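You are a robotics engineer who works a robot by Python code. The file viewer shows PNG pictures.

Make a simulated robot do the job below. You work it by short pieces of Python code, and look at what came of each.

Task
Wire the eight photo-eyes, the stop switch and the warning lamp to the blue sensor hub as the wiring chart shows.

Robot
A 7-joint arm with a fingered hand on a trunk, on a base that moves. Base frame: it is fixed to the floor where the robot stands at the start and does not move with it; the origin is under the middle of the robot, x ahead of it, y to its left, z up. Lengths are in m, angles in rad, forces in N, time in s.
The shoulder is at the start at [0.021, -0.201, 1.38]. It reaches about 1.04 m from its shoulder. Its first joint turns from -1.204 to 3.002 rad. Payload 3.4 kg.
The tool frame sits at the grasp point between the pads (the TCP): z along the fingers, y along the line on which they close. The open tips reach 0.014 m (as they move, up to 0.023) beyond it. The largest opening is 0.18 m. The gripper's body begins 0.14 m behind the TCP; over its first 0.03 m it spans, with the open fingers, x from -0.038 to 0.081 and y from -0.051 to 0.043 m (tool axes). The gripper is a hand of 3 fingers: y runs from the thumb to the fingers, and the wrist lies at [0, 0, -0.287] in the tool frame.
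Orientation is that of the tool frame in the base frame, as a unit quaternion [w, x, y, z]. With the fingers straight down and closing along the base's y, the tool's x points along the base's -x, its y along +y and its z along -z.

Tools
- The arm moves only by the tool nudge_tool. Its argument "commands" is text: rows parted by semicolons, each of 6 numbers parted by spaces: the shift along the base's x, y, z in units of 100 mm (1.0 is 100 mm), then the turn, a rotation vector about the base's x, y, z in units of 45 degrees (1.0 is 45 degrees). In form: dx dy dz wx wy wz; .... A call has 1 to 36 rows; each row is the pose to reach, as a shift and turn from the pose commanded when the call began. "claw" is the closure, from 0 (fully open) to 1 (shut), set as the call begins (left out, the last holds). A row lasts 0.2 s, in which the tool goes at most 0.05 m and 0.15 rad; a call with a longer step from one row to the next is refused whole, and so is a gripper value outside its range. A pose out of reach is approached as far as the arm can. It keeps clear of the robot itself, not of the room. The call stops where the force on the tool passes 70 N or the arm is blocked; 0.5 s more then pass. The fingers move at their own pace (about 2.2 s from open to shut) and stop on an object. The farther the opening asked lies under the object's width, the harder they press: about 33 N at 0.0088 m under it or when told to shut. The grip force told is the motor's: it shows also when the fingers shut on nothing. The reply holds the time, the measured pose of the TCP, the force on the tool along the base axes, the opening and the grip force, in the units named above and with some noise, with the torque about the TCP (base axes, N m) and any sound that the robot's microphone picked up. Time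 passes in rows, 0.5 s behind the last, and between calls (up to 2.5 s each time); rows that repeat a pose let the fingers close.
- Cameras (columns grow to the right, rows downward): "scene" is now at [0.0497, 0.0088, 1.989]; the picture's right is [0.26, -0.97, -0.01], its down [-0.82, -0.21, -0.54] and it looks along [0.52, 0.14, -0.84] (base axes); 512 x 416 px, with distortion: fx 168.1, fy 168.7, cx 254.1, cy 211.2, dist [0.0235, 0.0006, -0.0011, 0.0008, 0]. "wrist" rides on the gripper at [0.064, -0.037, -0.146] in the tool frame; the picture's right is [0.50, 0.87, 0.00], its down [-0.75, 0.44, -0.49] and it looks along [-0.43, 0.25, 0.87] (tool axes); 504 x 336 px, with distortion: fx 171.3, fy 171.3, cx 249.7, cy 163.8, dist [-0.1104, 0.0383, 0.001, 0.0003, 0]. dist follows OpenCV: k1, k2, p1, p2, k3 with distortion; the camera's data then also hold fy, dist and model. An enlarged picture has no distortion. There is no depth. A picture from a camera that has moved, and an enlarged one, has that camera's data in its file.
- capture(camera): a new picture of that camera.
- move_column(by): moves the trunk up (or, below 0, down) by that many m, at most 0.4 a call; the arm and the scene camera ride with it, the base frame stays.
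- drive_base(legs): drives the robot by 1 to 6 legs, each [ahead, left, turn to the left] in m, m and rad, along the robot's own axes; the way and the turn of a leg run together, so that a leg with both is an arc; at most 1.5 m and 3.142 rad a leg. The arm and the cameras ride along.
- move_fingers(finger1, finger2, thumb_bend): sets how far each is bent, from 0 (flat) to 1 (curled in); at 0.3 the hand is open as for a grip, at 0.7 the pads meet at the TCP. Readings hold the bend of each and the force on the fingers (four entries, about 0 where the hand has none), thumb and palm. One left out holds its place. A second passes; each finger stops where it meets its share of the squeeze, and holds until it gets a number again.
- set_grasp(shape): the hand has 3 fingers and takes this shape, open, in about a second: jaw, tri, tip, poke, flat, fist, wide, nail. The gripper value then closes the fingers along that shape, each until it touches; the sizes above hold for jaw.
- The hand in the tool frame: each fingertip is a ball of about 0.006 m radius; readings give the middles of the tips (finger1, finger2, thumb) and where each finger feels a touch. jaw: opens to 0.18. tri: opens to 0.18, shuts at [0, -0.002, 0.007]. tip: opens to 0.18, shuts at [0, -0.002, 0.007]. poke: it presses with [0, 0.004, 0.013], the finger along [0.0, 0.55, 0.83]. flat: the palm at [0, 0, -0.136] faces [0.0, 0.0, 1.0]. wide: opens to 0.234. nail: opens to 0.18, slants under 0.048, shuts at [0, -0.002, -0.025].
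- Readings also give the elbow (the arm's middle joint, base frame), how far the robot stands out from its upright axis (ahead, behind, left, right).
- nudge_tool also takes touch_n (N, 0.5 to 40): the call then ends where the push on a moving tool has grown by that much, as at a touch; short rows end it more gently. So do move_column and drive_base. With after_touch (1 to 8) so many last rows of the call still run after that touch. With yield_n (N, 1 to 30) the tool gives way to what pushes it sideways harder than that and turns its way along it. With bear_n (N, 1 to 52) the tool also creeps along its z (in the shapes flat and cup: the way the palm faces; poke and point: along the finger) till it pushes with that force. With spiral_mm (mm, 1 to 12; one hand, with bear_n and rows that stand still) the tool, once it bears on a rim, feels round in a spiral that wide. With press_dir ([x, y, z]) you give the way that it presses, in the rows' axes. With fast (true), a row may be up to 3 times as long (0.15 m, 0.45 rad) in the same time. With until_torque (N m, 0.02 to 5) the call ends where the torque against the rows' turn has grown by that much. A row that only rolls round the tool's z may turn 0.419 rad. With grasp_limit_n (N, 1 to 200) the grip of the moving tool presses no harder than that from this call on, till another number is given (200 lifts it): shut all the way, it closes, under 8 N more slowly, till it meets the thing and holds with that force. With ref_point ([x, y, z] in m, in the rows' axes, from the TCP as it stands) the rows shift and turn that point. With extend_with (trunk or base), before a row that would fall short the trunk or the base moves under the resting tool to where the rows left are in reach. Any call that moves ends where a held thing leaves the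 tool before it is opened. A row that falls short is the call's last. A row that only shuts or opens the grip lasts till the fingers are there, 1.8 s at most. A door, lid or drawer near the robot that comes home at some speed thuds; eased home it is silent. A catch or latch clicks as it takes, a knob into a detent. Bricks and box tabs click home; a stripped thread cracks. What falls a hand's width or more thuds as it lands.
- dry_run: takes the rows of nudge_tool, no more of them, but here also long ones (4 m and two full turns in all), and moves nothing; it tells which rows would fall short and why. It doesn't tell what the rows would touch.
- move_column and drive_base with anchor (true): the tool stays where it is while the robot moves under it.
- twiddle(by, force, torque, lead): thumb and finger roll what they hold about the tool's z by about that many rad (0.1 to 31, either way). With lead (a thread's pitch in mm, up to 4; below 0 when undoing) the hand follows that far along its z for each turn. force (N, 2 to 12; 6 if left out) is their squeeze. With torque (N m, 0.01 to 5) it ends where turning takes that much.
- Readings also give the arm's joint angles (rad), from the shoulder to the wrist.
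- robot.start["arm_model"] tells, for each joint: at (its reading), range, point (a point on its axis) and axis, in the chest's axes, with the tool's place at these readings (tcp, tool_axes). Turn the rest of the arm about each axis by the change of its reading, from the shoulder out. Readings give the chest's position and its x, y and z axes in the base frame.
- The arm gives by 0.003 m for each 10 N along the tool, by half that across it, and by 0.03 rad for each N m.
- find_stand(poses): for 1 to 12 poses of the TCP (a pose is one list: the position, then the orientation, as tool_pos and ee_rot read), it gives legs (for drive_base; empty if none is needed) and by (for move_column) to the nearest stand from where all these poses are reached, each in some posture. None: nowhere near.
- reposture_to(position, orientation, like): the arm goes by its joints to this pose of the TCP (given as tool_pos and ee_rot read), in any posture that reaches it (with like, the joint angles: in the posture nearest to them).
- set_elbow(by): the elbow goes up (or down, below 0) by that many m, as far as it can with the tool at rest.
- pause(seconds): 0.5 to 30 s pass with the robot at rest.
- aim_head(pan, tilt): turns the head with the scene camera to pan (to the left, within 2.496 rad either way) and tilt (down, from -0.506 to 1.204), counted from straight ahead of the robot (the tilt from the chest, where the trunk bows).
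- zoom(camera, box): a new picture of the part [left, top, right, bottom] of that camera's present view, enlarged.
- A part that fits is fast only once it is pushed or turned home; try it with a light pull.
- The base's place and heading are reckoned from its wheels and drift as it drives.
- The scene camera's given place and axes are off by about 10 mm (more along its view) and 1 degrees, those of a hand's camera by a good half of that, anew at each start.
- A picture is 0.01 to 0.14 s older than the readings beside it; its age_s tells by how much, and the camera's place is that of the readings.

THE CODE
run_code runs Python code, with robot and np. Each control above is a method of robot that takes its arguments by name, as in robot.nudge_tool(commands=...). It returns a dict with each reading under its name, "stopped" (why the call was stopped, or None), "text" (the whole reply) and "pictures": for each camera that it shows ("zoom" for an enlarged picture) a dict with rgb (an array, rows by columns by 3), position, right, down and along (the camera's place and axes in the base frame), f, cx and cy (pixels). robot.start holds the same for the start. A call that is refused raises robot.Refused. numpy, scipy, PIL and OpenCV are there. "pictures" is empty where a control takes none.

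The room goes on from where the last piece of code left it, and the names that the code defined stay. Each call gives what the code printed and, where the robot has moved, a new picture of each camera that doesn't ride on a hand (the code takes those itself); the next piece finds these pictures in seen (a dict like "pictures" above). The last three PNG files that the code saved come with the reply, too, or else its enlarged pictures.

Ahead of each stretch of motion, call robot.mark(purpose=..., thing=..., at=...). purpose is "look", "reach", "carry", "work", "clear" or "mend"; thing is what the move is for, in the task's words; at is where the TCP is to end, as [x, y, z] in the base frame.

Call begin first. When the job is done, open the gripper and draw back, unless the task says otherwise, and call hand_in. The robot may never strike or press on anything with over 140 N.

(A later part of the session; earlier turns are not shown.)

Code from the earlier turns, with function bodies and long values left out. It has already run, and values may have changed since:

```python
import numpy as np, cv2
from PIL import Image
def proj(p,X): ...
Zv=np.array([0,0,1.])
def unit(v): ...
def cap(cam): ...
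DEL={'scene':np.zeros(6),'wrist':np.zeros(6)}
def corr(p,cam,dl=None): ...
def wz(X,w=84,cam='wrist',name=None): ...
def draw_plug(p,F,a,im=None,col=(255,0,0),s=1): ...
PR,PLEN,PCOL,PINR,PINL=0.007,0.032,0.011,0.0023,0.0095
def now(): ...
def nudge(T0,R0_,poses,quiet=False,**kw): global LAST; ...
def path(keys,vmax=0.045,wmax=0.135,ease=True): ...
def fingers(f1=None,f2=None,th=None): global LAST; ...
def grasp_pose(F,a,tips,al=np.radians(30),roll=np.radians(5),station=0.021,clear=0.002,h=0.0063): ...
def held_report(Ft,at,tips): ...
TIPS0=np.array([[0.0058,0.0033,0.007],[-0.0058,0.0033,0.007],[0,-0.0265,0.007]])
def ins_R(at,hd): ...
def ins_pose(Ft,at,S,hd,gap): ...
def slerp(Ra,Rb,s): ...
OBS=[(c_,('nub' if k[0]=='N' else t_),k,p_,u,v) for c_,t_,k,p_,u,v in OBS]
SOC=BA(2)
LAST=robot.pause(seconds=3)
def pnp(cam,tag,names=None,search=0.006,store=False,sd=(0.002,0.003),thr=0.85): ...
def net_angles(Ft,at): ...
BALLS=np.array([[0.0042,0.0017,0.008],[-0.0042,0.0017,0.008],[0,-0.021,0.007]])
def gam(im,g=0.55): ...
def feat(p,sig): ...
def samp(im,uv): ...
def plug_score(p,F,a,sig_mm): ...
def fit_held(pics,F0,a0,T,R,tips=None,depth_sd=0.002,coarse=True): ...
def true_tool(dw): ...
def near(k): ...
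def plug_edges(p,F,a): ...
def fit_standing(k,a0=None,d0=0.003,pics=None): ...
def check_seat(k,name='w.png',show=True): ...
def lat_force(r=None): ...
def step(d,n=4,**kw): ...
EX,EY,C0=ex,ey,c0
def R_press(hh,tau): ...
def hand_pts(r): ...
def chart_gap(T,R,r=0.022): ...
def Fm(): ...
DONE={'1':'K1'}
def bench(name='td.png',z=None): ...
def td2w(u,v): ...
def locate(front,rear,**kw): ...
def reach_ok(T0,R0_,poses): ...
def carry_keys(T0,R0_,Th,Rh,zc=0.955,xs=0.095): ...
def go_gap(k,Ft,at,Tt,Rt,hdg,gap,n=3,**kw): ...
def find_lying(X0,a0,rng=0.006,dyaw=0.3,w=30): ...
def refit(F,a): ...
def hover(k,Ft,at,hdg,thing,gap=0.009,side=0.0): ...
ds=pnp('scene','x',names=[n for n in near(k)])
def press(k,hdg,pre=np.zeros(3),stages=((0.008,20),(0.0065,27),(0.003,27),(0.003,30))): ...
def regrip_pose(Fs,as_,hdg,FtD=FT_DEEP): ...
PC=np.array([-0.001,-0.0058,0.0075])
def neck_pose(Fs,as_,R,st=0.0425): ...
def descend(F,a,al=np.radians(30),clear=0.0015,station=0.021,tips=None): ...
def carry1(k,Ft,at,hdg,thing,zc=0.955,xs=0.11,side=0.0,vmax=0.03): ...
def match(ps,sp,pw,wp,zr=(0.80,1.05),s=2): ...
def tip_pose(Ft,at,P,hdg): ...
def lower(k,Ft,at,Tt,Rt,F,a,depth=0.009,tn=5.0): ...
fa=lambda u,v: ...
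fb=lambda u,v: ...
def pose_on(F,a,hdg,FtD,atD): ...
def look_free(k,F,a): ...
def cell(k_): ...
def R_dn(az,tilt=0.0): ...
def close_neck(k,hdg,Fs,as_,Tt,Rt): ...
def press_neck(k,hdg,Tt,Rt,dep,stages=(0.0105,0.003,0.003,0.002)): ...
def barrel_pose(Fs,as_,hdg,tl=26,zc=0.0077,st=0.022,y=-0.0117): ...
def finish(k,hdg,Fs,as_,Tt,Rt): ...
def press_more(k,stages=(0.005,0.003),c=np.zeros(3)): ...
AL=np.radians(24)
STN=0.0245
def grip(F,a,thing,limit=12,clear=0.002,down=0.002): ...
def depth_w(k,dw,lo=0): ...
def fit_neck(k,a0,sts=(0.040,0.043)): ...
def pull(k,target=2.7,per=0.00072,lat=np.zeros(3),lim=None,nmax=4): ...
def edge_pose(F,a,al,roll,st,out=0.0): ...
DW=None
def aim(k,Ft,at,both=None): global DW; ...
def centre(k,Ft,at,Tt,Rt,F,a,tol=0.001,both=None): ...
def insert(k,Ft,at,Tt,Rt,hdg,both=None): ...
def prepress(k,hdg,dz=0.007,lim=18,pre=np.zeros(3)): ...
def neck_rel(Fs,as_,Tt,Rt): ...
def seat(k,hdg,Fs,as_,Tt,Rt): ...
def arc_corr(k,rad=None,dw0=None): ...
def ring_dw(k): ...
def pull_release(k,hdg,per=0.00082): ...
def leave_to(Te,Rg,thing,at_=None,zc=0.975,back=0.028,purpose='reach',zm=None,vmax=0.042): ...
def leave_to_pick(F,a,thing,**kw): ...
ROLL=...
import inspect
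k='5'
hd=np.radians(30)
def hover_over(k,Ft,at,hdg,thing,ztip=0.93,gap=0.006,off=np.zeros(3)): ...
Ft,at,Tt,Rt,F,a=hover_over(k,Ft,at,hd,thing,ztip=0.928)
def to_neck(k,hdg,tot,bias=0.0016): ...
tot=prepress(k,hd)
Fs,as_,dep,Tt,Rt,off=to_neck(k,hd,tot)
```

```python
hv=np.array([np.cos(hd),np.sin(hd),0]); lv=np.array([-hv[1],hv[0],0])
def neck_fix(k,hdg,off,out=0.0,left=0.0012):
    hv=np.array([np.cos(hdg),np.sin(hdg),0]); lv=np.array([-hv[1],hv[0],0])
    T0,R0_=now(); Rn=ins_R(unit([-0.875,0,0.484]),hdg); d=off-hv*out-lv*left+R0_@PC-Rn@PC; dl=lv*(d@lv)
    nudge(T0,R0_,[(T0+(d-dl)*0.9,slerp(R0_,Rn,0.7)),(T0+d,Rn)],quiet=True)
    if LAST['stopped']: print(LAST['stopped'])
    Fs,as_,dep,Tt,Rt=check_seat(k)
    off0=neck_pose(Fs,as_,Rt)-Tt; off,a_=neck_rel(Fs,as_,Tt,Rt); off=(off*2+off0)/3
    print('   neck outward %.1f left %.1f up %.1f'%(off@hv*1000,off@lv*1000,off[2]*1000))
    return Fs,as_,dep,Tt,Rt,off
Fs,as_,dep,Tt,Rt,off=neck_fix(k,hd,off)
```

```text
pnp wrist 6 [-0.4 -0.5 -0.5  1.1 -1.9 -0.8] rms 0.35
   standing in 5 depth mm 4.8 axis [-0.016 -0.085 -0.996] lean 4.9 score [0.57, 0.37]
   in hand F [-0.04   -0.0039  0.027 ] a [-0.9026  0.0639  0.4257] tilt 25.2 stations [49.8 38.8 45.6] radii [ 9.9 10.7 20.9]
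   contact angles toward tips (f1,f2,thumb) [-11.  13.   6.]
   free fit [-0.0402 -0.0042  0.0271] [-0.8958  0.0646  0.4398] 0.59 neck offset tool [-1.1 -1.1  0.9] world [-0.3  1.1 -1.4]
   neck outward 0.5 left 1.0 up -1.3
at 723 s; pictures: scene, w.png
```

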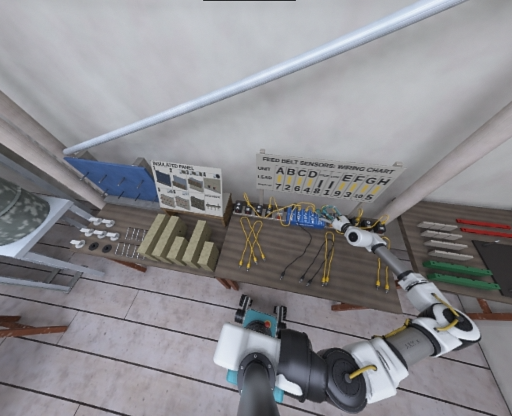

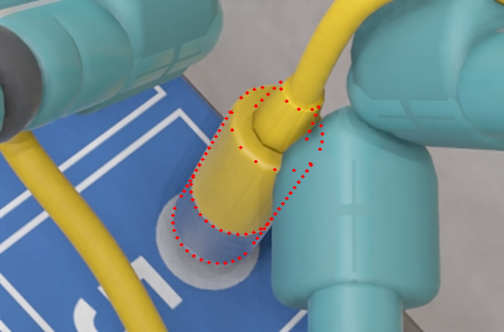

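```python
def seat2(k,hdg,Fs,as_,off):
    hv=np.array([np.cos(hdg),np.sin(hdg),0]); lv=np.array([-hv[1],hv[0],0])
    T0,R0_=now(); d=hv*(off@hv+0.0002)+Zv*off[2]
    nudge(T0,R0_,[(T0+d,R0_)]*5,claw=1.0,grasp_limit_n=10,quiet=True); tp=np.array(LAST['fingertips']); g=tp[1,1]-tp[2,1]
    print('   closed',LAST['fingertips'],'gap %.1f'%(g*1000),LAST['finger forces'][4],LAST['force'])
    F2,a2,dep,Tt,Rt=check_seat(k)
    if g<0.0128 or LAST['finger forces'][4]<1.5: raise RuntimeError('neck not held')
    am=unit(as_+a2); c1=am*[1,1,0]*0.047; c2=(neck_pose(SOC[k],-Zv,Rt)-Tt)*[1,1,0]; cc=c1*0.65+c2*0.35
    print('   upright by lean',(c1*1000).round(1),'by pose',(c2*1000).round(1))
    T0,R0_=now(); robot.mark(purpose='work',thing='press plug home in socket '+k,at=(T0+cc-Zv*0.008).tolist())
    d=-Zv*0.009
    nudge(T0,R0_,[(T0+cc*min(1,2*s)+d*s**1.4,R0_) for s in (0.2,0.4,0.6,0.8,1)]); print('  ',LAST['fingertips'])
    snap='snap' in str(LAST.get('heard'))
    dw=ring_dw(k); Fs,as_,dep,sc_,q=depth_w(k,dw,lo=3); print('   depth',round(dep,1),round(sc_,2),as_)
    tp=np.array(LAST['fingertips']); g=tp[1,1]-tp[2,1]
    if not snap and g>0.0128 and -as_[2]>np.cos(np.radians(5)):
        snap=press_more(k,stages=(0.0055,0.003),c=as_*[1,1,0]*0.03); print('  ',LAST['fingertips'])
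        dw=ring_dw(k); Fs,as_,dep,sc_,q=depth_w(k,dw,lo=3); print('   depth',round(dep,1),round(sc_,2),as_)
    Image.fromarray(draw_plug(q,Fs,as_,gam(q['rgb']))).save('s.png'); print('   SNAP',snap)
    return snap
snap=seat2(k,hd,Fs,as_,off)
```

```text
closed [[0.0051, 0.0003, 0.0079], [-0.0034, 0.0033, 0.0079], [-0.0004, -0.0129, 0.0075]] gap 16.2 4.5 [0.5, -1.0, 1.5]
   pnp wrist 6 [-0.5  0.7  1.1  0.4 -1.1 -0.6] rms 0.26
   standing in 5 depth mm 4.2 axis [-0.025 -0.091 -0.996] lean 5.4 score [0.46, 0.2]
   in hand F [-0.0386 -0.0041  0.0266] a [-0.9072  0.0636  0.4159] tilt 24.6 stations [47.1 39.2 43.1] radii [ 7.5 10.2  6.3]
   contact angles toward tips (f1,f2,thumb) [-6. 17.  9.]
   upright by lean [-1.  -4.1 -0. ] by pose [-0.2 -2.6 -0. ]
t: 726.0 | tool_pos: [0.8185, 0.0115, 0.9143] | force: [0.5, 0.5, 9.9] | ft_torque: [0.06, -0.06, 0.0] | grip_force: 10.0 | bend: [0.7, 0.71, 0.67] | finger forces: [0.0, 0.0, 0.0, 0.1, 6.0, 0.0] | joint angles: [1.414, 1.096, -1.723, 1.513, -1.204, 0.154, -2.065]
   touch: [-, -, [0.0, -0.008, 0.0085]]
   joints allow a turn about the tool's z of: [6.283, -1.047]
   [[0.0051, 0.0003, 0.0079], [-0.003, 0.0029, 0.0072], [0.0003, -0.0123, 0.0074]]
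   pnp wrist 6 [ 0.1 -0.1  0.6  1.7 -3.  -0.6] rms 0.38
   depth 5.2 0.46 [-0.0603  0.0124 -0.9981]
t: 726.7 | tool_pos: [0.8162, 0.0138, 0.9092] | force: [-0.1, -0.5, 12.0] | ft_torque: [0.11, -0.07, -0.04] | grip_force: 10.4 | bend: [0.7, 0.71, 0.67] | finger forces: [0.0, 0.1, 0.1, 0.1, 6.7, 0.0] | joint angles: [1.396, 1.096, -1.716, 1.513, -1.201, 0.145, -2.075]
   touch: [-, -, [-0.0003, -0.008, 0.0076]]
   joints allow a turn about the tool's z of: [6.283, -1.047]
   heard: snap
   [[0.0048, 0.0009, 0.0084], [-0.0016, 0.0031, 0.0068], [0.0004, -0.0118, 0.0057]]
   pnp wrist 6 [-0.5 -0.6  1.6  0.8 -1.6 -0.1] rms 0.39
   depth 10.1 0.42 [-0.0493  0.0102 -0.9987]
   SNAP True
at 727 s; pictures: scene, w.png, s.png
```

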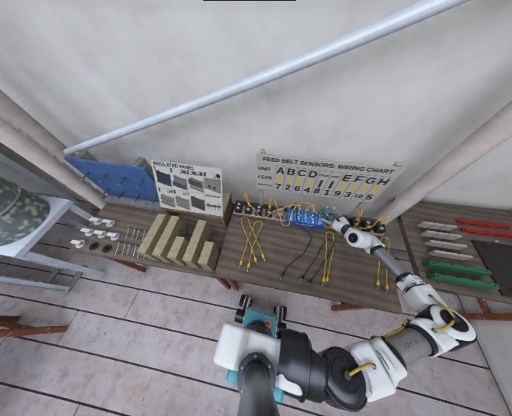

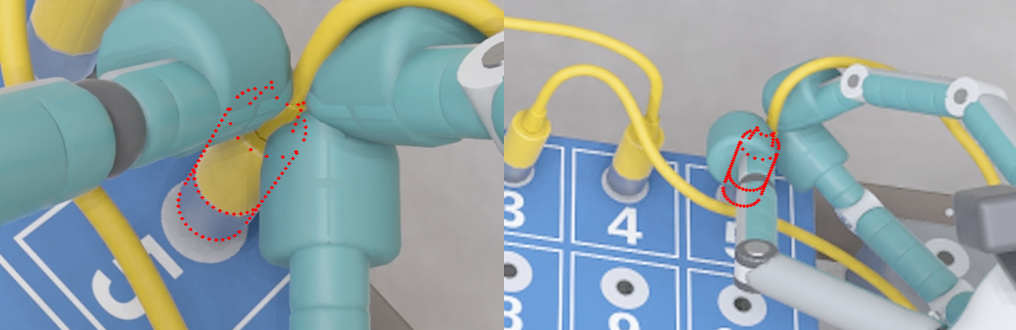

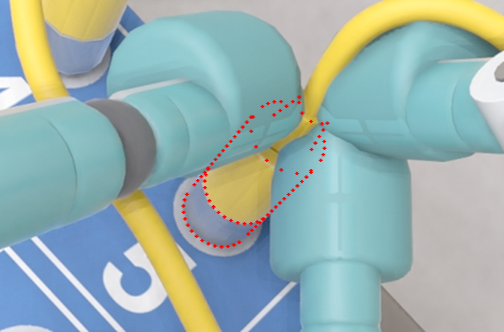

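```python
r=pull_release(k,hd); print(r)
if r[1]>9: DONE['5']='R3'
out=bench()
z=corr(wz([0.62,0.40,0.81],80,'scene'),'scene',ds); Image.fromarray(z['rgb']).resize((1024,832),Image.LANCZOS).save('s.png')
```

```text
pull [-0.1  0.5 -1.8] [-0.1, 0.5, -1.8] [0.814, 0.0137, 0.9141] 2.0 None
t: 730.6 | tool_pos: [0.8146, 0.0131, 0.9138] | force: [0.2, -0.5, -0.1] | mean force: [-0.18, -0.26, -0.13] | ft_torque: [0.0, 0.02, -0.02] | grip_force: 0.6 | bend: [0.7, 0.7, 0.61] | finger forces: [0.1, 0.6, 0.1, 0.0, 0.1, 0.1] | joint angles: [1.447, 1.101, -1.756, 1.529, -1.244, 0.157, -2.011]
   touch: [-, [-0.0035, -0.0005, 0.0099], -]
   tips [[0.0059, 0.0027, 0.007], [-0.0051, 0.0033, 0.0066], [0.0005, -0.026, 0.0067]] gap 0.0151
   pnp wrist 6 [-0.1  0.4  0.7  1.1 -2.3 -0.8] rms 0.36
   depth 10.0 0.55 [-0.0191 -0.0294 -0.9994]
(np.float64(-1.8), np.float64(10.023562010483992))
at 731 s; pictures: scene, w.png, td.png, s.png
```

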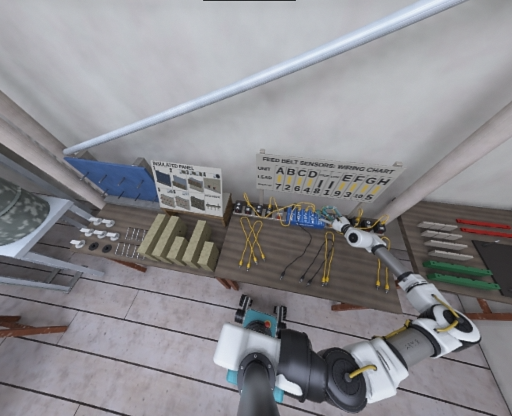

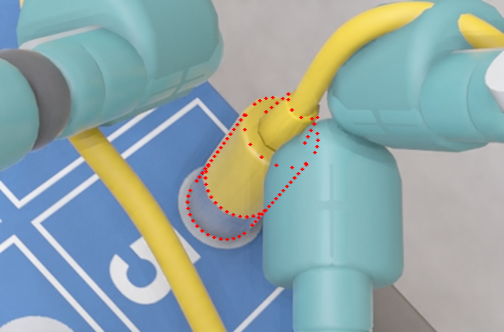

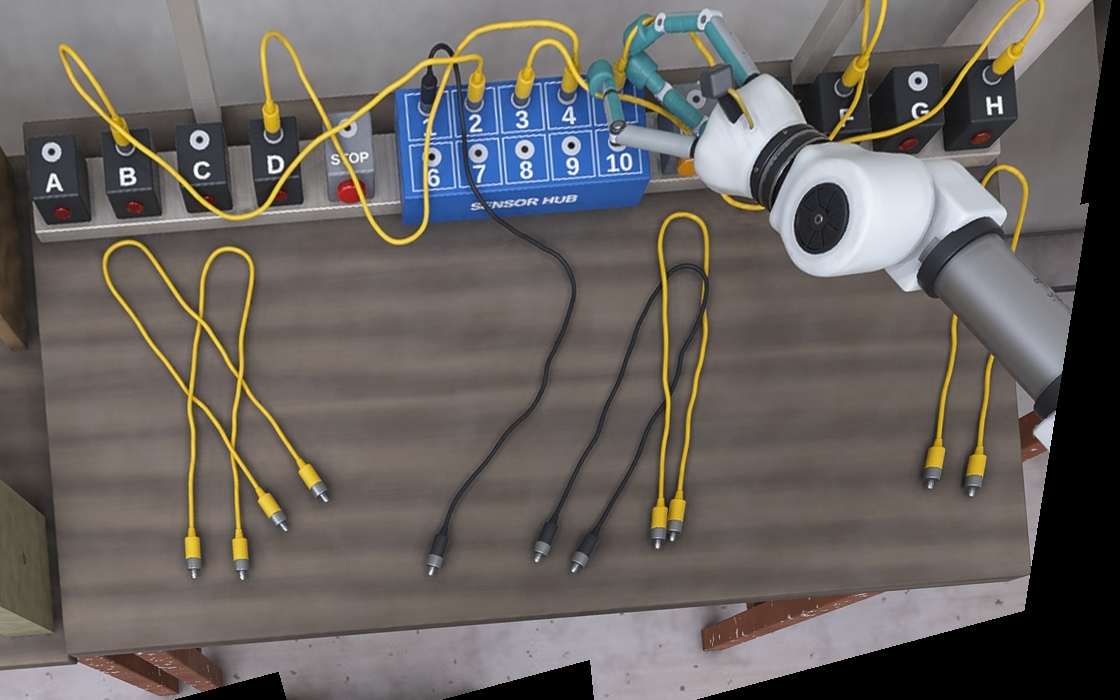

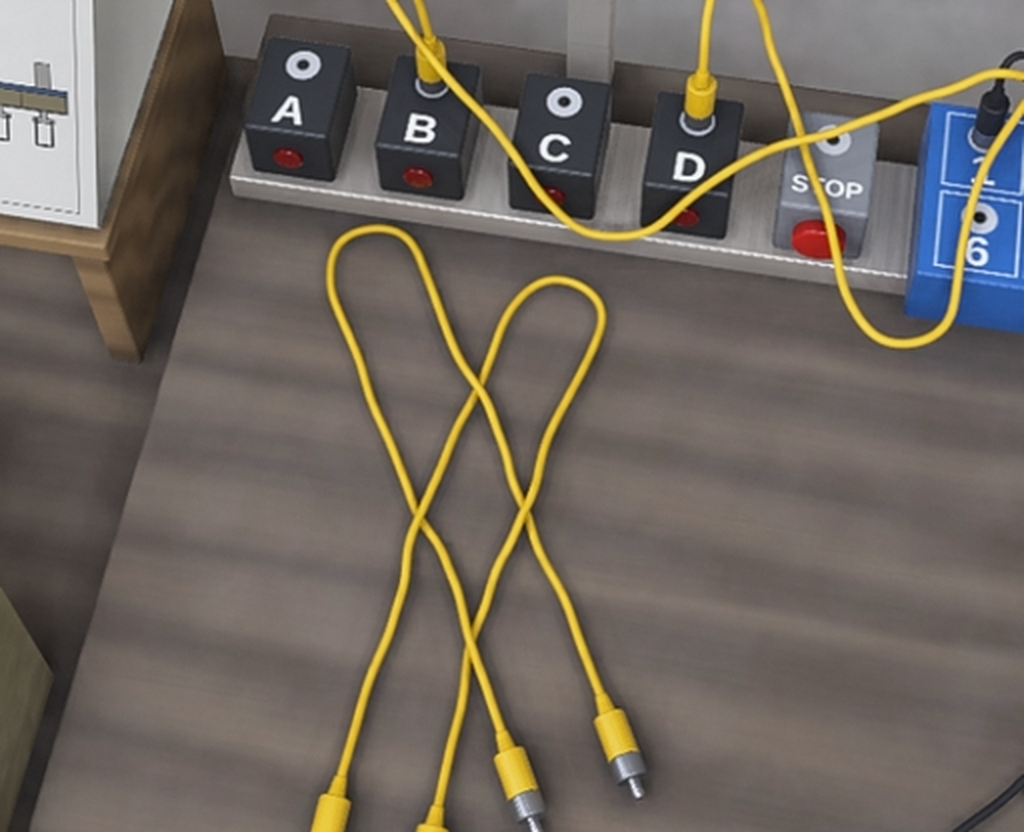

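```python
def leave_to(Te,Rg,thing,at_=None,zc=0.975,back=0.028,purpose='reach',zm=None,vmax=0.042,dip=0.003,go=True):
    T0,R0_=now(); hv=unit(R0_[:,2]*[1,1,0]); lv=np.array([-hv[1],hv[0],0])
    b1=T0-hv*back*0.45-lv*0.002-Zv*dip; up=T0-hv*back-lv*0.002-EX*0.006+Zv*(0.008-dip)
    m1=up+(Te-up)*0.22; m1[2]=zc; m1[0]=min(m1[0],up[0]-0.04); m2=up+(Te-up)*0.78; m2[2]=max(0.915,Te[2]+0.045) if zm is None else zm
    poses=[(T0+(b1-T0)*[0.4,0.4,0.8],R0_),(b1,R0_),(up,R0_)]+path([(up,R0_),(m1,slerp(R0_,Rg,0.15)),(m2,slerp(R0_,Rg,0.8)),(Te,Rg)],vmax=vmax)
    print('chart gap',round(min(chart_gap(*p_,0.012) for p_ in poses)*1000),'rows',len(poses))
    if not reach_ok(T0,R0_,poses): raise RuntimeError('reach')
    if not go: return poses
    robot.mark(purpose=purpose,thing=thing,at=(Te if at_ is None else at_).tolist())
    nudge(T0,R0_,poses)
    if LAST['stopped']: raise RuntimeError('stopped')
Fp,ap=locate((194,567),(192,536))
thing='plug of the lead for photo-eye C'
Tg,Rg=grasp_pose(Fp,ap,TIPS0,al=AL,roll=ROLL,clear=0.002,h=0.006,station=STN)
poses=leave_to(Tg+Zv*0.025,Rg,thing,Tg,go=False)
T0,R0_=now()
for hdd in (25,30,35,42):
    Th,Rh=ins_pose(Ft,at,SOC['C'],np.radians(hdd),0.01); keys=carry_keys(Tg,Rg,Th,Rh,0.965,0.11)
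    print(hdd,reach_ok(T0,R0_,poses+[(Tg,Rg)]+keys+[(Th,Rh),(Th-Zv*0.03,Rh)]))
```

```text
scene fit [0.3802 0.426  0.8078] [-0.9987 -0.0519  0.    ] 0.61
chart gap 54 rows 20
DRY: would fall short: row 27 (row 27: joint 3, 5 at its end (1 is at the shoulder); short by 0.004 m and 0.0 rad; another posture of the arm reaches the last pose; with extend_with the robot looks for a place from which the rows are in reach)
fingertips at the last pose, as now bent (base frame): [[0.779, 0.401, 0.884], [0.775, 0.398, 0.873], [0.764, 0.426, 0.877]]
25 False
DRY: would fall short: row 27 (row 27: joint 5 at its end (1 is at the shoulder); short by 0.022 m and 0.0 rad; another posture of the arm reaches the last pose; with extend_with the robot looks for a place from which the rows are in reach)
fingertips at the last pose, as now bent (base frame): [[0.78, 0.401, 0.884], [0.776, 0.399, 0.873], [0.763, 0.425, 0.877]]
30 False
35 True
42 True
at 731 s; pictures: scene, s.png
```

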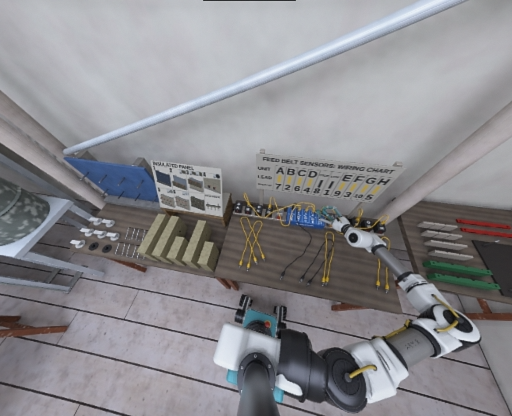

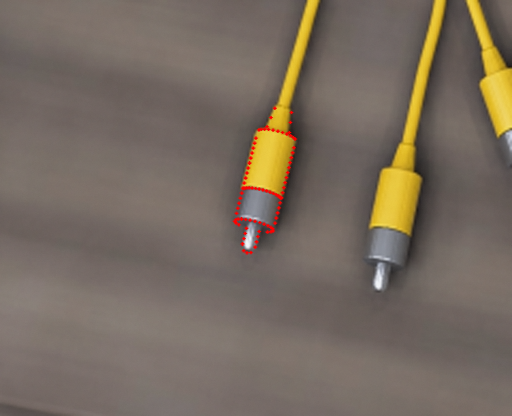

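```python
Tg,Rg=leave_to_pick(Fp,ap,thing)
F2,a2,s=refit(Fp,ap); print(LAST['fingertips'])
z=corr(wz(SOC['5']+Zv*0.02-EY*0.12,80,'scene'),'scene',ds); Image.fromarray(z['rgb']).save('s.png')
if s>0.5: Ft,at=grip(F2,a2,thing)
```

```text
chart gap 54 rows 20
t: 736.0 | tool_pos: [0.4084, 0.4162, 0.8406] | force: [-0.1, 0.3, 0.8] | ft_torque: [-0.01, 0.0, 0.02] | grip_force: 0.2 | bend: [0.7, 0.7, 0.61] | finger forces: [0.0, 0.1, 0.0, 0.1, 0.1, 0.0] | joint angles: [1.59, -0.061, -1.843, 1.309, -1.164, 1.51, -0.291]
   joints allow a turn about the tool's z of: [3.665, -2.618]
hover fit [0.3815 0.4267 0.8078] [-0.9973 -0.073   0.    ] 0.66 shift [1.3 0.7 0. ]
[[0.0059, 0.0027, 0.007], [-0.0055, 0.0025, 0.0076], [0.0005, -0.026, 0.0067]]
wrist fit [0.3814 0.4266 0.8078] [-0.9973 -0.0731  0.    ] 0.66 shift [-0.1 -0.   0. ]
stopped: stopped in row 8: the force on the tool changed by as much as was asked; the commanded pose now lies on the row's line, as far along as the tool got | t: 738.1 | tool_pos: [0.4071, 0.4195, 0.8188] | force: [0.4, 0.1, 1.3] | ft_torque: [0.07, -0.01, -0.01] | grip_force: 1.1 | bend: [0.7, 0.7, 0.61] | finger forces: [0.0, 0.0, 0.1, 0.1, 1.5, 0.0] | joint angles: [1.564, -0.08, -1.88, 1.278, -1.173, 1.482, -0.33]
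   touch: [-, -, [0.0037, -0.0294, 0.0147]]
   joints allow a turn about the tool's z of: [3.665, -2.618]
   stopped in row 8: the force on the tool changed by as much as was asked; the commanded pose now lies on the row's line, as far along as the tool got
   off [-3.5 -0.4  1.5]
t: 740.2 | tool_pos: [0.4069, 0.4183, 0.8157] | force: [-1.0, -0.9, 3.7] | mean force: [-0.65, 0.42, 2.77] | ft_torque: [0.04, 0.01, 0.0] | grip_force: 11.6 | bend: [0.71, 0.71, 0.62] | finger forces: [0.0, 0.0, 0.1, 0.1, 10.8, 0.0] | joint angles: [1.562, -0.077, -1.88, 1.283, -1.18, 1.475, -0.328]
   touch: [-, -, [0.0007, -0.0179, 0.007]]
   joints allow a turn about the tool's z of: [3.665, -2.618]
   in hand F [-0.0205 -0.0112  0.0161] a [-0.9164 -0.0279  0.3992] tilt 23.5 stations [26.2 18.5 22.2] radii [12.4 12.4 10.4]
   score 0.47
   contact angles toward tips (f1,f2,thumb) [-11.   4.   3.]
   tips [[0.0047, 0.0013, 0.0071], [-0.0048, 0.0013, 0.0072], [-0.0004, -0.0203, 0.0061]]
at 743 s; pictures: scene, s.png, w.png
```

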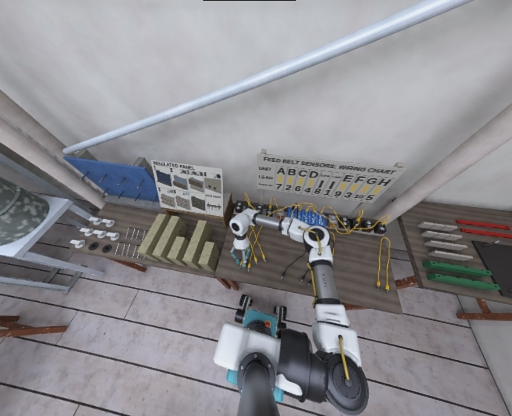

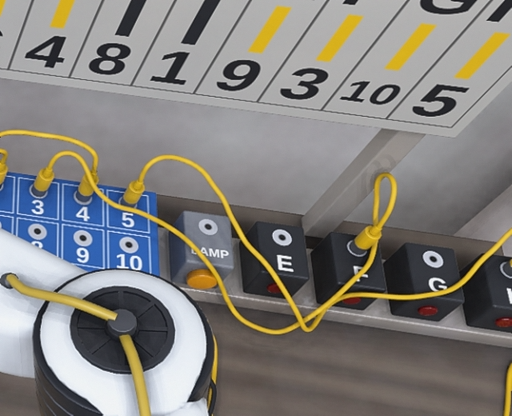

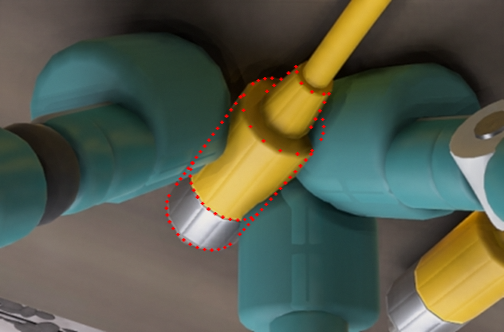

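```python
k='C'; hd=np.radians(42); thing='plug to photo-eye C'
Ft,at=carry1(k,Ft,at,hd,thing,zc=0.965,xs=0.11,side=-0.03)
dw=pnp('wrist','x',names=near(k))
pw=corr(cap('wrist'),'wrist',dw); Image.fromarray(gam(pw['rgb'],0.8)).resize((1008,672),Image.LANCZOS).save('a.png')
ps=corr(wz([0.66,0.41,0.86],80,'scene'),'scene',ds); Image.fromarray(ps['rgb']).resize((1024,832),Image.LANCZOS).save('s.png')
```

```text
t: 751.0 | tool_pos: [0.6684, 0.3595, 0.9645] | force: [0.7, 0.6, -0.4] | ft_torque: [0.02, 0.04, -0.01] | grip_force: 8.4 | bend: [0.71, 0.71, 0.62] | finger forces: [0.0, 0.0, 0.0, 0.0, 6.9, 0.0] | joint angles: [1.775, 0.572, -1.902, 2.096, -2.864, 0.742, -0.063]
   touch: [-, -, [0.0005, -0.0176, 0.0072]]
   joints allow a turn about the tool's z of: [5.236, -2.967]
   in hand F [-0.0201 -0.0112  0.0162] a [-0.932  -0.0015  0.3625] tilt 21.3 stations [25.7 17.8 22.1] radii [12.9 13.   9.9]
   score 0.47
   contact angles toward tips (f1,f2,thumb) [-5.  8. 10.]
   turned in hand by 2.7
   pnp wrist 2 [-2.   0.6 -0.6 -0.1 -1.   0.9] rms 0.04
at 751 s; pictures: scene, w.png, a.png, s.png
```

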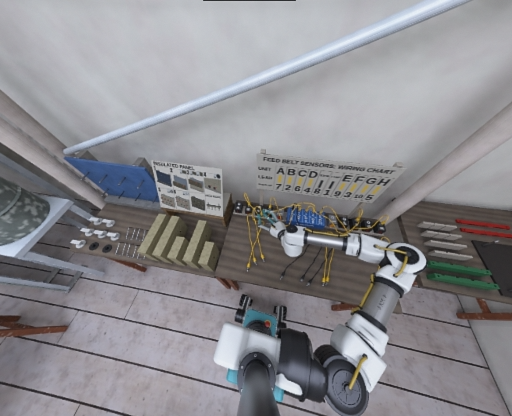

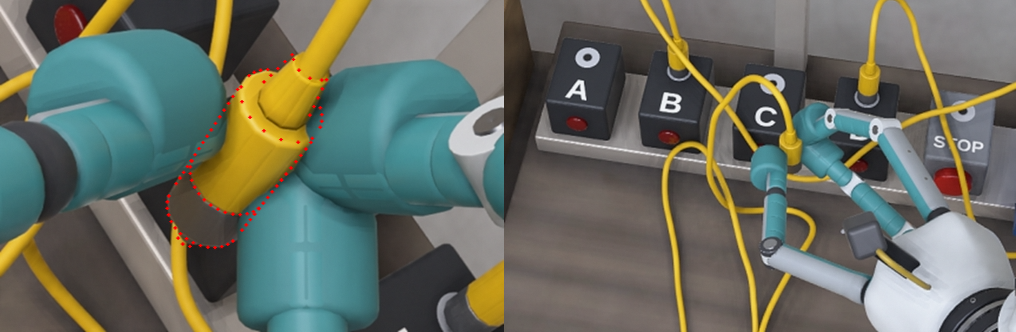

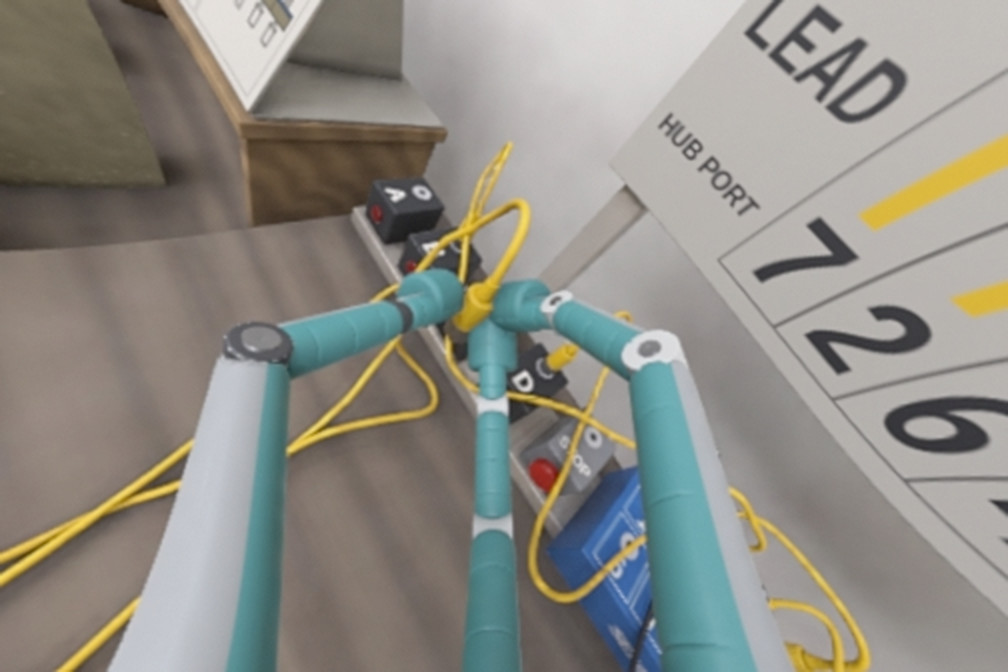

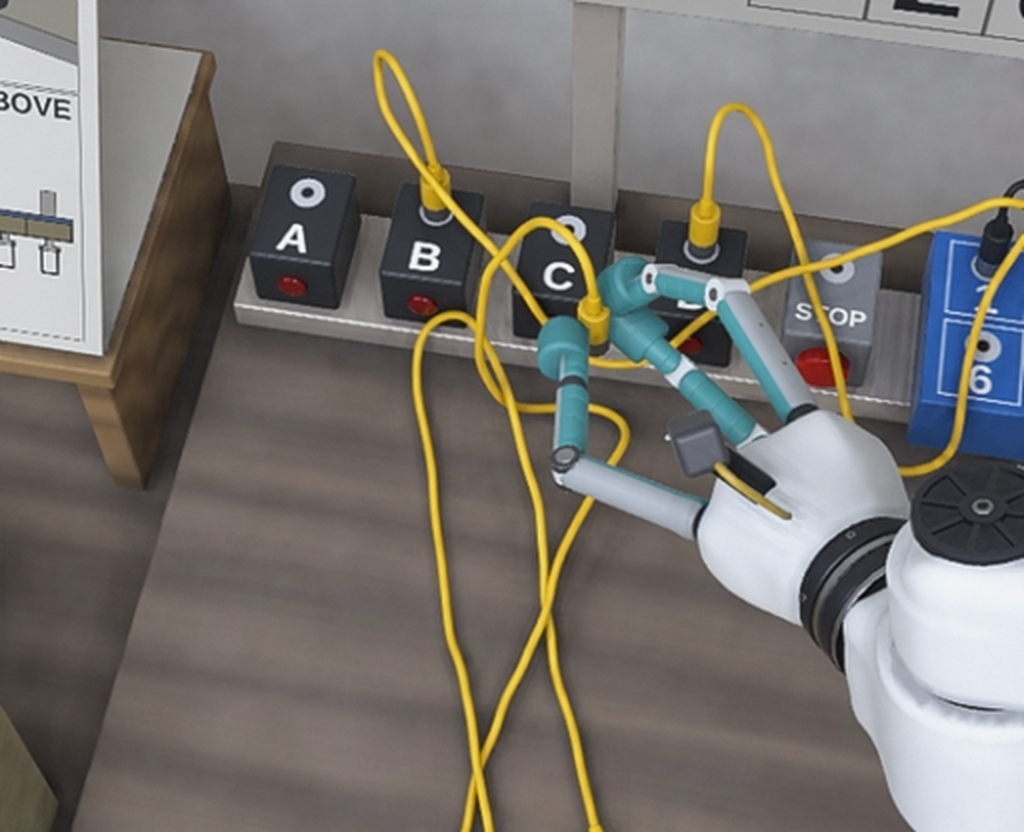

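```python
match(ps,[(470,228),(510,270),(535,310),(600,362),(640,360),(690,335),(760,285),(830,263)],pw,[(475,215),(463,270),(452,320),(448,355),(460,378),(480,390),(520,397),(560,405),(600,422),(635,443)])
print(robot.start['arm_model'])
```

```text
(470, 228) [[0.794, 0.472, 0.813], [0.79, 0.471, 0.819], [0.787, 0.47, 0.825], [0.784, 0.469, 0.83], [0.78, 0.468, 0.835], [0.777, 0.467, 0.84], [0.774, 0.466, 0.845], [0.771, 0.464, 0.85], [0.768, 0.463, 0.855], [0.765, 0.462, 0.86], [0.762, 0.461, 0.865], [0.759, 0.461, 0.869], [0.756, 0.459, 0.874], [0.753, 0.459, 0.878], [0.751, 0.458, 0.882], [0.748, 0.457, 0.886]]
(510, 270) [[0.743, 0.435, 0.863], [0.74, 0.434, 0.868], [0.737, 0.433, 0.873], [0.734, 0.432, 0.877], [0.732, 0.432, 0.881], [0.73, 0.431, 0.885], [0.727, 0.43, 0.889], [0.725, 0.429, 0.893], [0.722, 0.429, 0.897], [0.718, 0.427, 0.904]]
(535, 310) [[0.753, 0.424, 0.812], [0.749, 0.423, 0.818], [0.746, 0.423, 0.823], [0.743, 0.422, 0.828], [0.74, 0.421, 0.833], [0.738, 0.42, 0.837], [0.735, 0.419, 0.842], [0.732, 0.419, 0.848], [0.728, 0.418, 0.854], [0.725, 0.417, 0.86]]
(600, 362) [[0.711, 0.379, 0.845], [0.709, 0.378, 0.85], [0.705, 0.378, 0.856], [0.702, 0.377, 0.861], [0.7, 0.376, 0.866], [0.697, 0.376, 0.87], [0.695, 0.375, 0.875], [0.692, 0.375, 0.879], [0.667, 0.37, 0.924], [0.665, 0.369, 0.927], [0.664, 0.369, 0.93], [0.661, 0.368, 0.934], [0.66, 0.368, 0.937], [0.658, 0.368, 0.94]]
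(640, 360) [[0.713, 0.358, 0.854]]
(690, 335) [[0.709, 0.334, 0.896], [0.705, 0.333, 0.902], [0.702, 0.333, 0.907]]
(760, 285) [[0.74, 0.306, 0.905], [0.738, 0.306, 0.908]]
(830, 263) [[0.746, 0.275, 0.928], [0.744, 0.275, 0.93]]
{'at': [-0.20909, 2.07328, 0.26197, 1.91061, -1.10305, 1.43274, 1.99927], 'range': [[-1.15192, 2.96706], [-0.40143, 2.56563], [-2.56563, 2.56563], [0.03491, 2.51327], [-2.86234, 2.86234], [-2.00713, 2.00713], [-3.00197, 3.00197]], 'point': [[0.0177, -0.1184, 0.0013], [0.0177, -0.1933, 0.0017], [0.0291, -0.2942, 0.0566], [0.0877, -0.5255, 0.1856], [0.2038, -0.5042, 0.1846], [0.3942, -0.345, 0.1507], [0.3945, -0.3455, 0.0957]], 'axis': [[0.0, -1.0, 0.0055], [-0.9786, 0.0012, 0.2059], [0.0991, -0.8738, 0.4761], [-0.0791, 0.4701, 0.8791], [0.9021, 0.4089, -0.1374], [-0.4142, 0.9101, -0.0111], [0.0047, -0.0101, -0.9999]], 'slides': [False, False, False, False, False, False, False], 'tcp': [0.3956, -0.3479, -0.1365], 'tool_axes': [[-1.0, 0.0013, -0.0047], [0.0013, 0.9999, -0.0101], [0.0047, -0.0101, -0.9999]]}
at 751 s; pictures: none, as the robot has not moved
```

```python
Ft,at,Tt,Rt,F,a=hover_over(k,Ft,at,hd,thing,ztip=0.912)
s1=wz(SOC[k]+Zv*0.03-EX*0.03,50,'scene'); Image.fromarray(s1['rgb']).save('s.png')
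```

```text
chart gap 56 rows 9
t: 753.8 | tool_pos: [0.7743, 0.3988, 0.9037] | force: [0.3, 0.6, 0.4] | ft_torque: [0.0, -0.01, 0.03] | grip_force: 9.1 | bend: [0.71, 0.71, 0.62] | finger forces: [0.0, 0.0, 0.0, 0.0, 6.8, 0.0] | joint angles: [1.34, 0.482, -1.536, 1.635, -2.773, 0.504, -0.543]
   touch: [-, -, [0.0003, -0.018, 0.0074]]
   joints allow a turn about the tool's z of: [5.411, -2.618]
   pnp wrist 1 [-1.  -0.3 -0.6  0.3 -0.6 -0.1] rms 0.02
   wrist only: tip-hole [-0.2  2.9  3.7] axis [ 0.026  0.039 -0.999] score 0.46
   in hand F [-0.0197 -0.0113  0.0176] a [-0.9166 -0.013   0.3997] tilt 23.6 stations [25.9 18.2 22.2] radii [12.7 13.1 10.1]
at 754 s; pictures: scene, w.png, s.png
```

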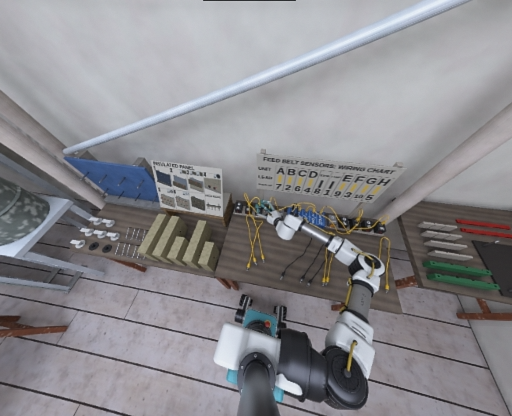

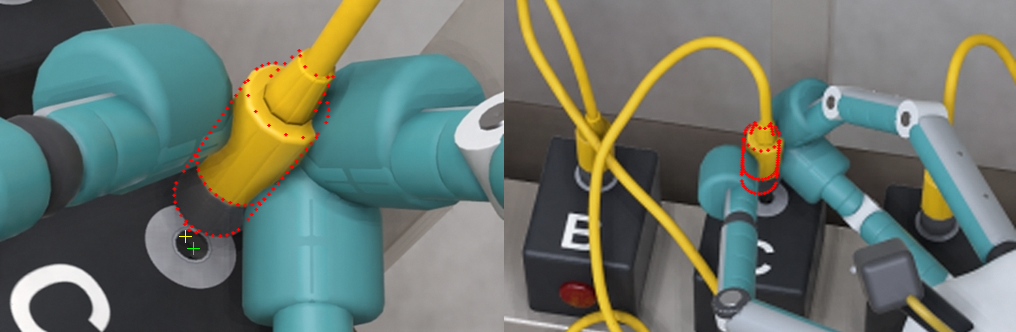

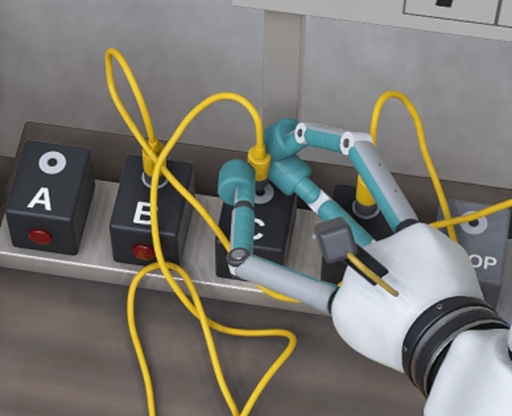

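```python
def best_dw(k):
    n0=len(OBS); dw=pnp('wrist','x',names=near(k))
    if not k.isdigit() or np.allclose(dw,DEL['wrist']):
        dw2,x,p_=arc_corr(k,rad=0.009,dw0=dw)
        dw=dw2
    return dw
def aim(k,Ft,at,both=None):
    global DW
    T,R=now(); dw=best_dw(k); DW=dw
    raw=wz(T+R@np.array([-0.008,-0.009,0.013])); p=corr(raw,'wrist',dw); Tt,Rt=true_tool(dw)
    F,a,s=fit_held([p],Tt+Rt@Ft,Rt@at,Tt,Rt,coarse=False,depth_sd=0.0007)
    print('   wrist only: tip-hole',((F+a*PINL-SOC[k])*1000).round(1),'axis',a.round(3),'score',round(s,2))
    sp=corr(wz(F-a*0.012,24,'scene'),'scene',ds); ang=np.degrees(np.arccos(unit(F-sp['position'])@unit(F-p['position'])))
    if both is None: both=ang>17 and k.isdigit()
    if both:
        F2,a2,s=fit_held([p,sp],F,a,Tt,Rt,coarse=False)
        print('   both: tip-hole',((F2+a2*PINL-SOC[k])*1000).round(1),'axis',a2.round(3),'ang',round(ang))
        if np.linalg.norm(F2-F)<0.002: F,a=(F+F2)/2,unit(a+a2)
    Ft,at=Rt.T@(F-Tt),Rt.T@a; held_report(Ft,at,BALLS)
    im=draw_plug(p,F,a)
    for X,c_ in ((SOC[k],(0,255,0)),(np.r_[(F+a*PINL)[:2],SOC[k][2]],(255,255,0))):
        u,v=proj(p,X)[0]; cv2.drawMarker(im,(int(round(u)),int(round(v))),c_,cv2.MARKER_CROSS,12,1)
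    th=np.linspace(0,2*np.pi,36)
    for u,v in proj(p,SOC[k]+0.009*np.stack([np.cos(th),np.sin(th),0*th],1)): cv2.circle(im,(int(round(u)),int(round(v))),1,(0,255,0),-1)
    Image.fromarray(np.hstack([im[:332],draw_plug(sp,F,a)[42:374]])).save('w.png')
    return Ft,at,Tt,Rt,F,a
Ft,at,Tt,Rt,F,a=aim(k,Ft,at)
```

```text
pnp wrist 1 [-1.  -0.3 -0.6  0.3 -0.6 -0.1] rms 0.02
   arc [0.  0.5 9. ] 0.25
   wrist only: tip-hole [0.2 2.6 3.2] axis [ 0.027  0.038 -0.999] score 0.46
   in hand F [-0.02   -0.0113  0.018 ] a [-0.9167 -0.0123  0.3994] tilt 23.5 stations [26.3 18.6 22.6] radii [12.7 13.1 10.2]
at 754 s; pictures: w.png
```

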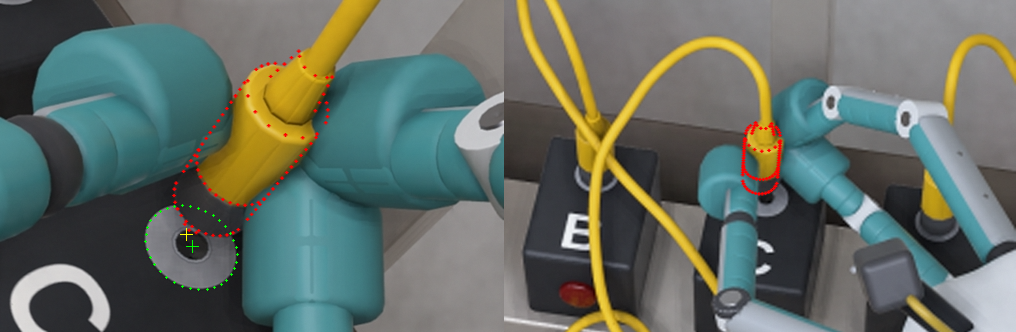

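```python
src=inspect.getsource(arc_corr).replace('-0.05,0.25','-0.05,0.25 if k.isdigit() else 0.6'); exec(src)
Fs,as_,dep,Tt,Rt=insert(k,Ft,at,Tt,Rt,hd)
```

```text
pnp wrist 1 [-0.7 -0.1 -0.4  0.1 -0.4 -0.1] rms 0.01
   arc [-0.35 -0.23  8.76] 0.482
   wrist only: tip-hole [-1.6 -0.1  3.3] axis [-0.009  0.001 -1.   ] score 0.46
   in hand F [-0.0201 -0.0113  0.0182] a [-0.9165 -0.0137  0.3999] tilt 23.6 stations [26.5 18.8 22.7] radii [12.6 13.1 10.3]
   pnp wrist 1 [-0.3 -0.2 -0.2  0.2 -0.2 -0. ] rms 0.01
   arc [-0.13  0.06  8.76] 0.482
   wrist only: tip-hole [0.7 0.  2.2] axis [-0.011 -0.004 -1.   ] score 0.46
   in hand F [-0.0203 -0.0112  0.0184] a [-0.9182 -0.0111  0.396 ] tilt 23.3 stations [26.7 19.  23. ] radii [12.6 13.  10.4]
   contact angles toward tips (f1,f2,thumb) [-1. 14. 16.]
t: 756.7 | tool_pos: [0.7748, 0.3992, 0.8979] | force: [0.1, 0.2, 2.9] | ft_torque: [0.04, 0.02, 0.01] | grip_force: 12.3 | bend: [0.7, 0.71, 0.62] | finger forces: [0.0, 0.0, 0.0, 0.1, 10.3, 0.0] | joint angles: [1.388, 0.466, -1.583, 1.607, -2.69, 0.511, -0.574]
   touch: [-, -, [0.0003, -0.0179, 0.007]]
   joints allow a turn about the tool's z of: [5.411, -2.793]
   pnp wrist 1 [-0.3 -0.6 -0.5  0.4 -0.2  0.1] rms 0.01
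   standing in C depth mm 4.3 axis [-0.056 -0.02  -0.998] lean 3.4 score [0.4, 0.41]
   in hand F [-0.0216 -0.0111  0.0197] a [-0.9354 -0.0292  0.3524] tilt 20.6 stations [29.8 22.1 24.5] radii [12.4 11.  11.6]
   contact angles toward tips (f1,f2,thumb) [ 9. 22. 25.]
at 757 s; pictures: scene, w.png
```

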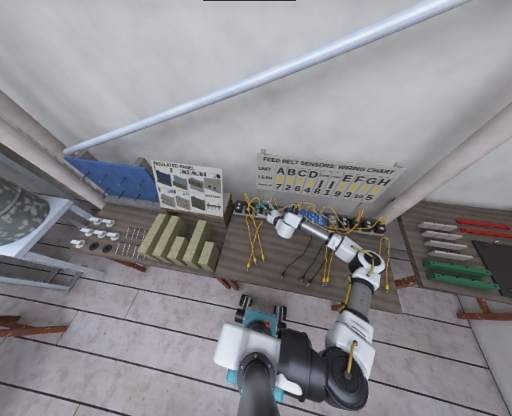

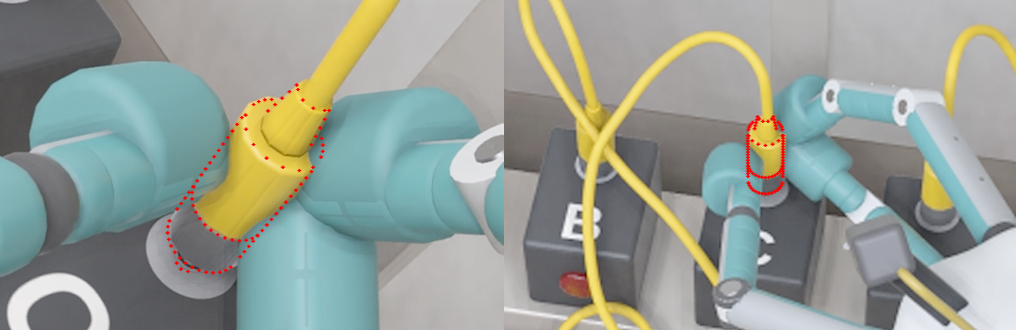

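```python
def check_seat(k,name='w.png',show=True):
    dw=best_dw(k); Tt,Rt=true_tool(dw)
    q=corr(wz(SOC[k]+[0,0,0.028],84),'wrist',dw); q2=corr(wz(SOC[k]+[0,0,0.02],16,'scene'),'scene',ds)
    Fs,as_,dep=fit_standing(k,pics=[q,q2]); held_report(Rt.T@(Fs-Tt),Rt.T@as_,LAST['fingertips']); net_angles(Rt.T@(Fs-Tt),Rt.T@as_)
    if show: Image.fromarray(np.hstack([draw_plug(q,Fs,as_,gam(q['rgb']))[:330],draw_plug(q2,Fs,as_,gam(q2['rgb']))[43:373]])).save(name)
    return Fs,as_,dep,Tt,Rt
def ring_dw(k): return best_dw(k)
hv=np.array([np.cos(hd),np.sin(hd),0]); lv=np.array([-hv[1],hv[0],0])
tot=prepress(k,hd,dz=0.005,lim=13)
Fs,as_,dep,Tt,Rt,off=to_neck(k,hd,tot,bias=0.001); print(LAST['stopped'])
```

```text
t: 757.8 | tool_pos: [0.7753, 0.3982, 0.895] | force: [-0.1, -0.1, 7.4] | ft_torque: [0.1, 0.04, 0.01] | grip_force: 13.1 | bend: [0.7, 0.71, 0.62] | finger forces: [0.0, 0.0, 0.1, 0.0, 12.0, 0.0] | joint angles: [1.377, 0.463, -1.58, 1.602, -2.7, 0.504, -0.572]
   touch: [-, -, [0.0007, -0.0184, 0.0068]]
   joints allow a turn about the tool's z of: [5.411, -2.793]
t: 759.4 | tool_pos: [0.7745, 0.3971, 0.8973] | force: [-0.6, 0.2, 0.1] | mean force: [0.03, -0.08, -0.06] | ft_torque: [-0.05, 0.01, 0.01] | grip_force: 0.0 | bend: [0.7, 0.7, 0.61] | finger forces: [0.0, 0.0, 0.1, 0.1, 0.0, 0.1] | joint angles: [1.386, 0.464, -1.581, 1.609, -2.69, 0.517, -0.578]
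   tips [[0.0058, 0.0031, 0.0075], [-0.006, 0.0035, 0.0068], [0.0001, -0.0267, 0.0069]] gap 0.0153
   pnp wrist 1 [-1.2  0.8 -0.1 -0.3 -0.5 -0.4] rms 0.02
   arc [-0.28 -0.07  9.15] 0.47
   standing in C depth mm 4.2 axis [ 0.015 -0.002 -1.   ] lean 0.9 score [0.6, 0.55]
   in hand F [-0.0207 -0.0108  0.0186] a [-0.9102  0.0035  0.4141] tilt 24.5 stations [28.7 18.2 23.8] radii [14.  15.1 16. ]
   contact angles toward tips (f1,f2,thumb) [-3. 13. 14.]
   pnp wrist 2 [-0.8 -0.3  0.2  0.2 -0.4  0.3] rms 0.01
   arc [-0.26  0.22  9.07] 0.463
   standing in C depth mm 4.5 axis [ 0.002 -0.003 -1.   ] lean 0.2 score [0.58, 0.6]
   in hand F [-0.0383 -0.0077  0.0272] a [-0.8756  0.0024  0.483 ] tilt 28.9 stations [48.1 38.1 43.5] radii [11.6 11.5 19.6]
   contact angles toward tips (f1,f2,thumb) [-22.   2.  -2.]
   free fit [-0.0378 -0.0078  0.0267] [-0.8738  0.0014  0.4863] 0.59 neck offset tool [ 0.3 -2.1 -1.5] world [-2.3  0.8  1. ]
   neck outward -1.0 left 2.0 up 0.8
None
at 760 s; pictures: scene, w.png
```

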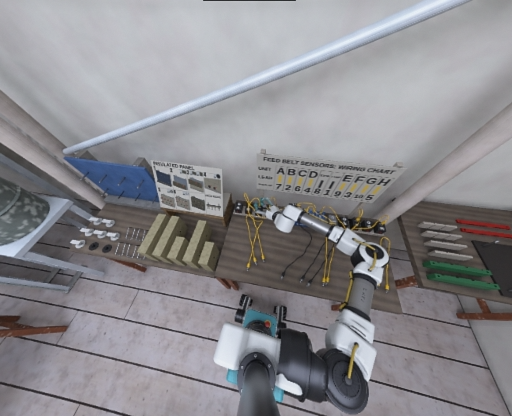

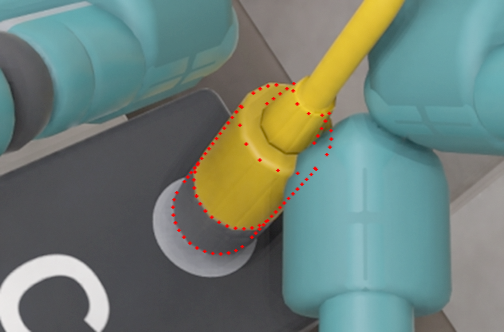

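```python
snap=seat2(k,hd,Fs,as_,off)
```

```text
closed [[0.0038, 0.0007, 0.0066], [-0.0034, 0.0015, 0.0084], [-0.0001, -0.0137, 0.0067]] gap 15.2 3.3 [0.3, -0.1, 0.4]
   pnp wrist 2 [-1.1  0.3  0.7 -0.1 -0.5 -0.5] rms 0.02
   arc [-0.24  0.16  9.01] 0.46
   standing in C depth mm 4.7 axis [ 0.003  0.008 -1.   ] lean 0.5 score [0.46, 0.34]
   in hand F [-0.0386 -0.0071  0.0285] a [-0.8716 -0.005   0.4903] tilt 29.4 stations [47.7 40.6 44.2] radii [7.7 8.4 6.9]
   contact angles toward tips (f1,f2,thumb) [-20.   7.   1.]
   upright by lean [ 0.1  0.1 -0. ] by pose [-0.6  1.1 -0. ]
t: 763.3 | tool_pos: [0.7741, 0.4026, 0.9152] | force: [0.0, 0.0, 9.3] | ft_torque: [0.09, 0.03, -0.01] | grip_force: 9.9 | bend: [0.71, 0.71, 0.66] | finger forces: [0.0, 0.0, 0.1, 0.0, 6.4, 0.0] | joint angles: [1.51, 0.431, -1.662, 1.573, -2.475, 0.536, -0.649]
   touch: [-, -, [0.0002, -0.0102, 0.0074]]
   joints allow a turn about the tool's z of: [5.236, -3.316]
   [[0.0045, -0.0006, 0.008], [-0.0022, 0.0021, 0.0075], [-0.0001, -0.0137, 0.0067]]
   pnp wrist 2 [-1.2 -1.   0.3  0.6 -0.5  0.4] rms 0.02
   arc [-0.28  0.16  9.08] 0.465
   depth 4.9 0.47 [ 0.0152 -0.0285 -0.9995]
t: 764.4 | tool_pos: [0.7745, 0.4032, 0.9112] | force: [0.2, -0.2, 10.3] | ft_torque: [0.12, 0.03, 0.05] | grip_force: 10.0 | bend: [0.71, 0.71, 0.66] | finger forces: [0.1, 0.0, 0.1, 0.0, 7.1, 0.1] | joint angles: [1.497, 0.431, -1.66, 1.566, -2.485, 0.525, -0.649]
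   touch: [-, -, [-0.0005, -0.0103, 0.0072]]
   joints allow a turn about the tool's z of: [5.236, -3.142]
   heard: snap
   [[0.0045, -0.0006, 0.008], [-0.0022, 0.0021, 0.0075], [-0.0001, -0.0137, 0.0067]]
   pnp wrist 2 [-0.9  0.3 -0.3 -0.1 -0.3  0.6] rms 0.02
   arc [-0.27  0.22  8.78] 0.465
   depth 9.7 0.46 [ 0.0045 -0.0173 -0.9998]
   SNAP True
at 764 s; pictures: scene, w.png, s.png
```

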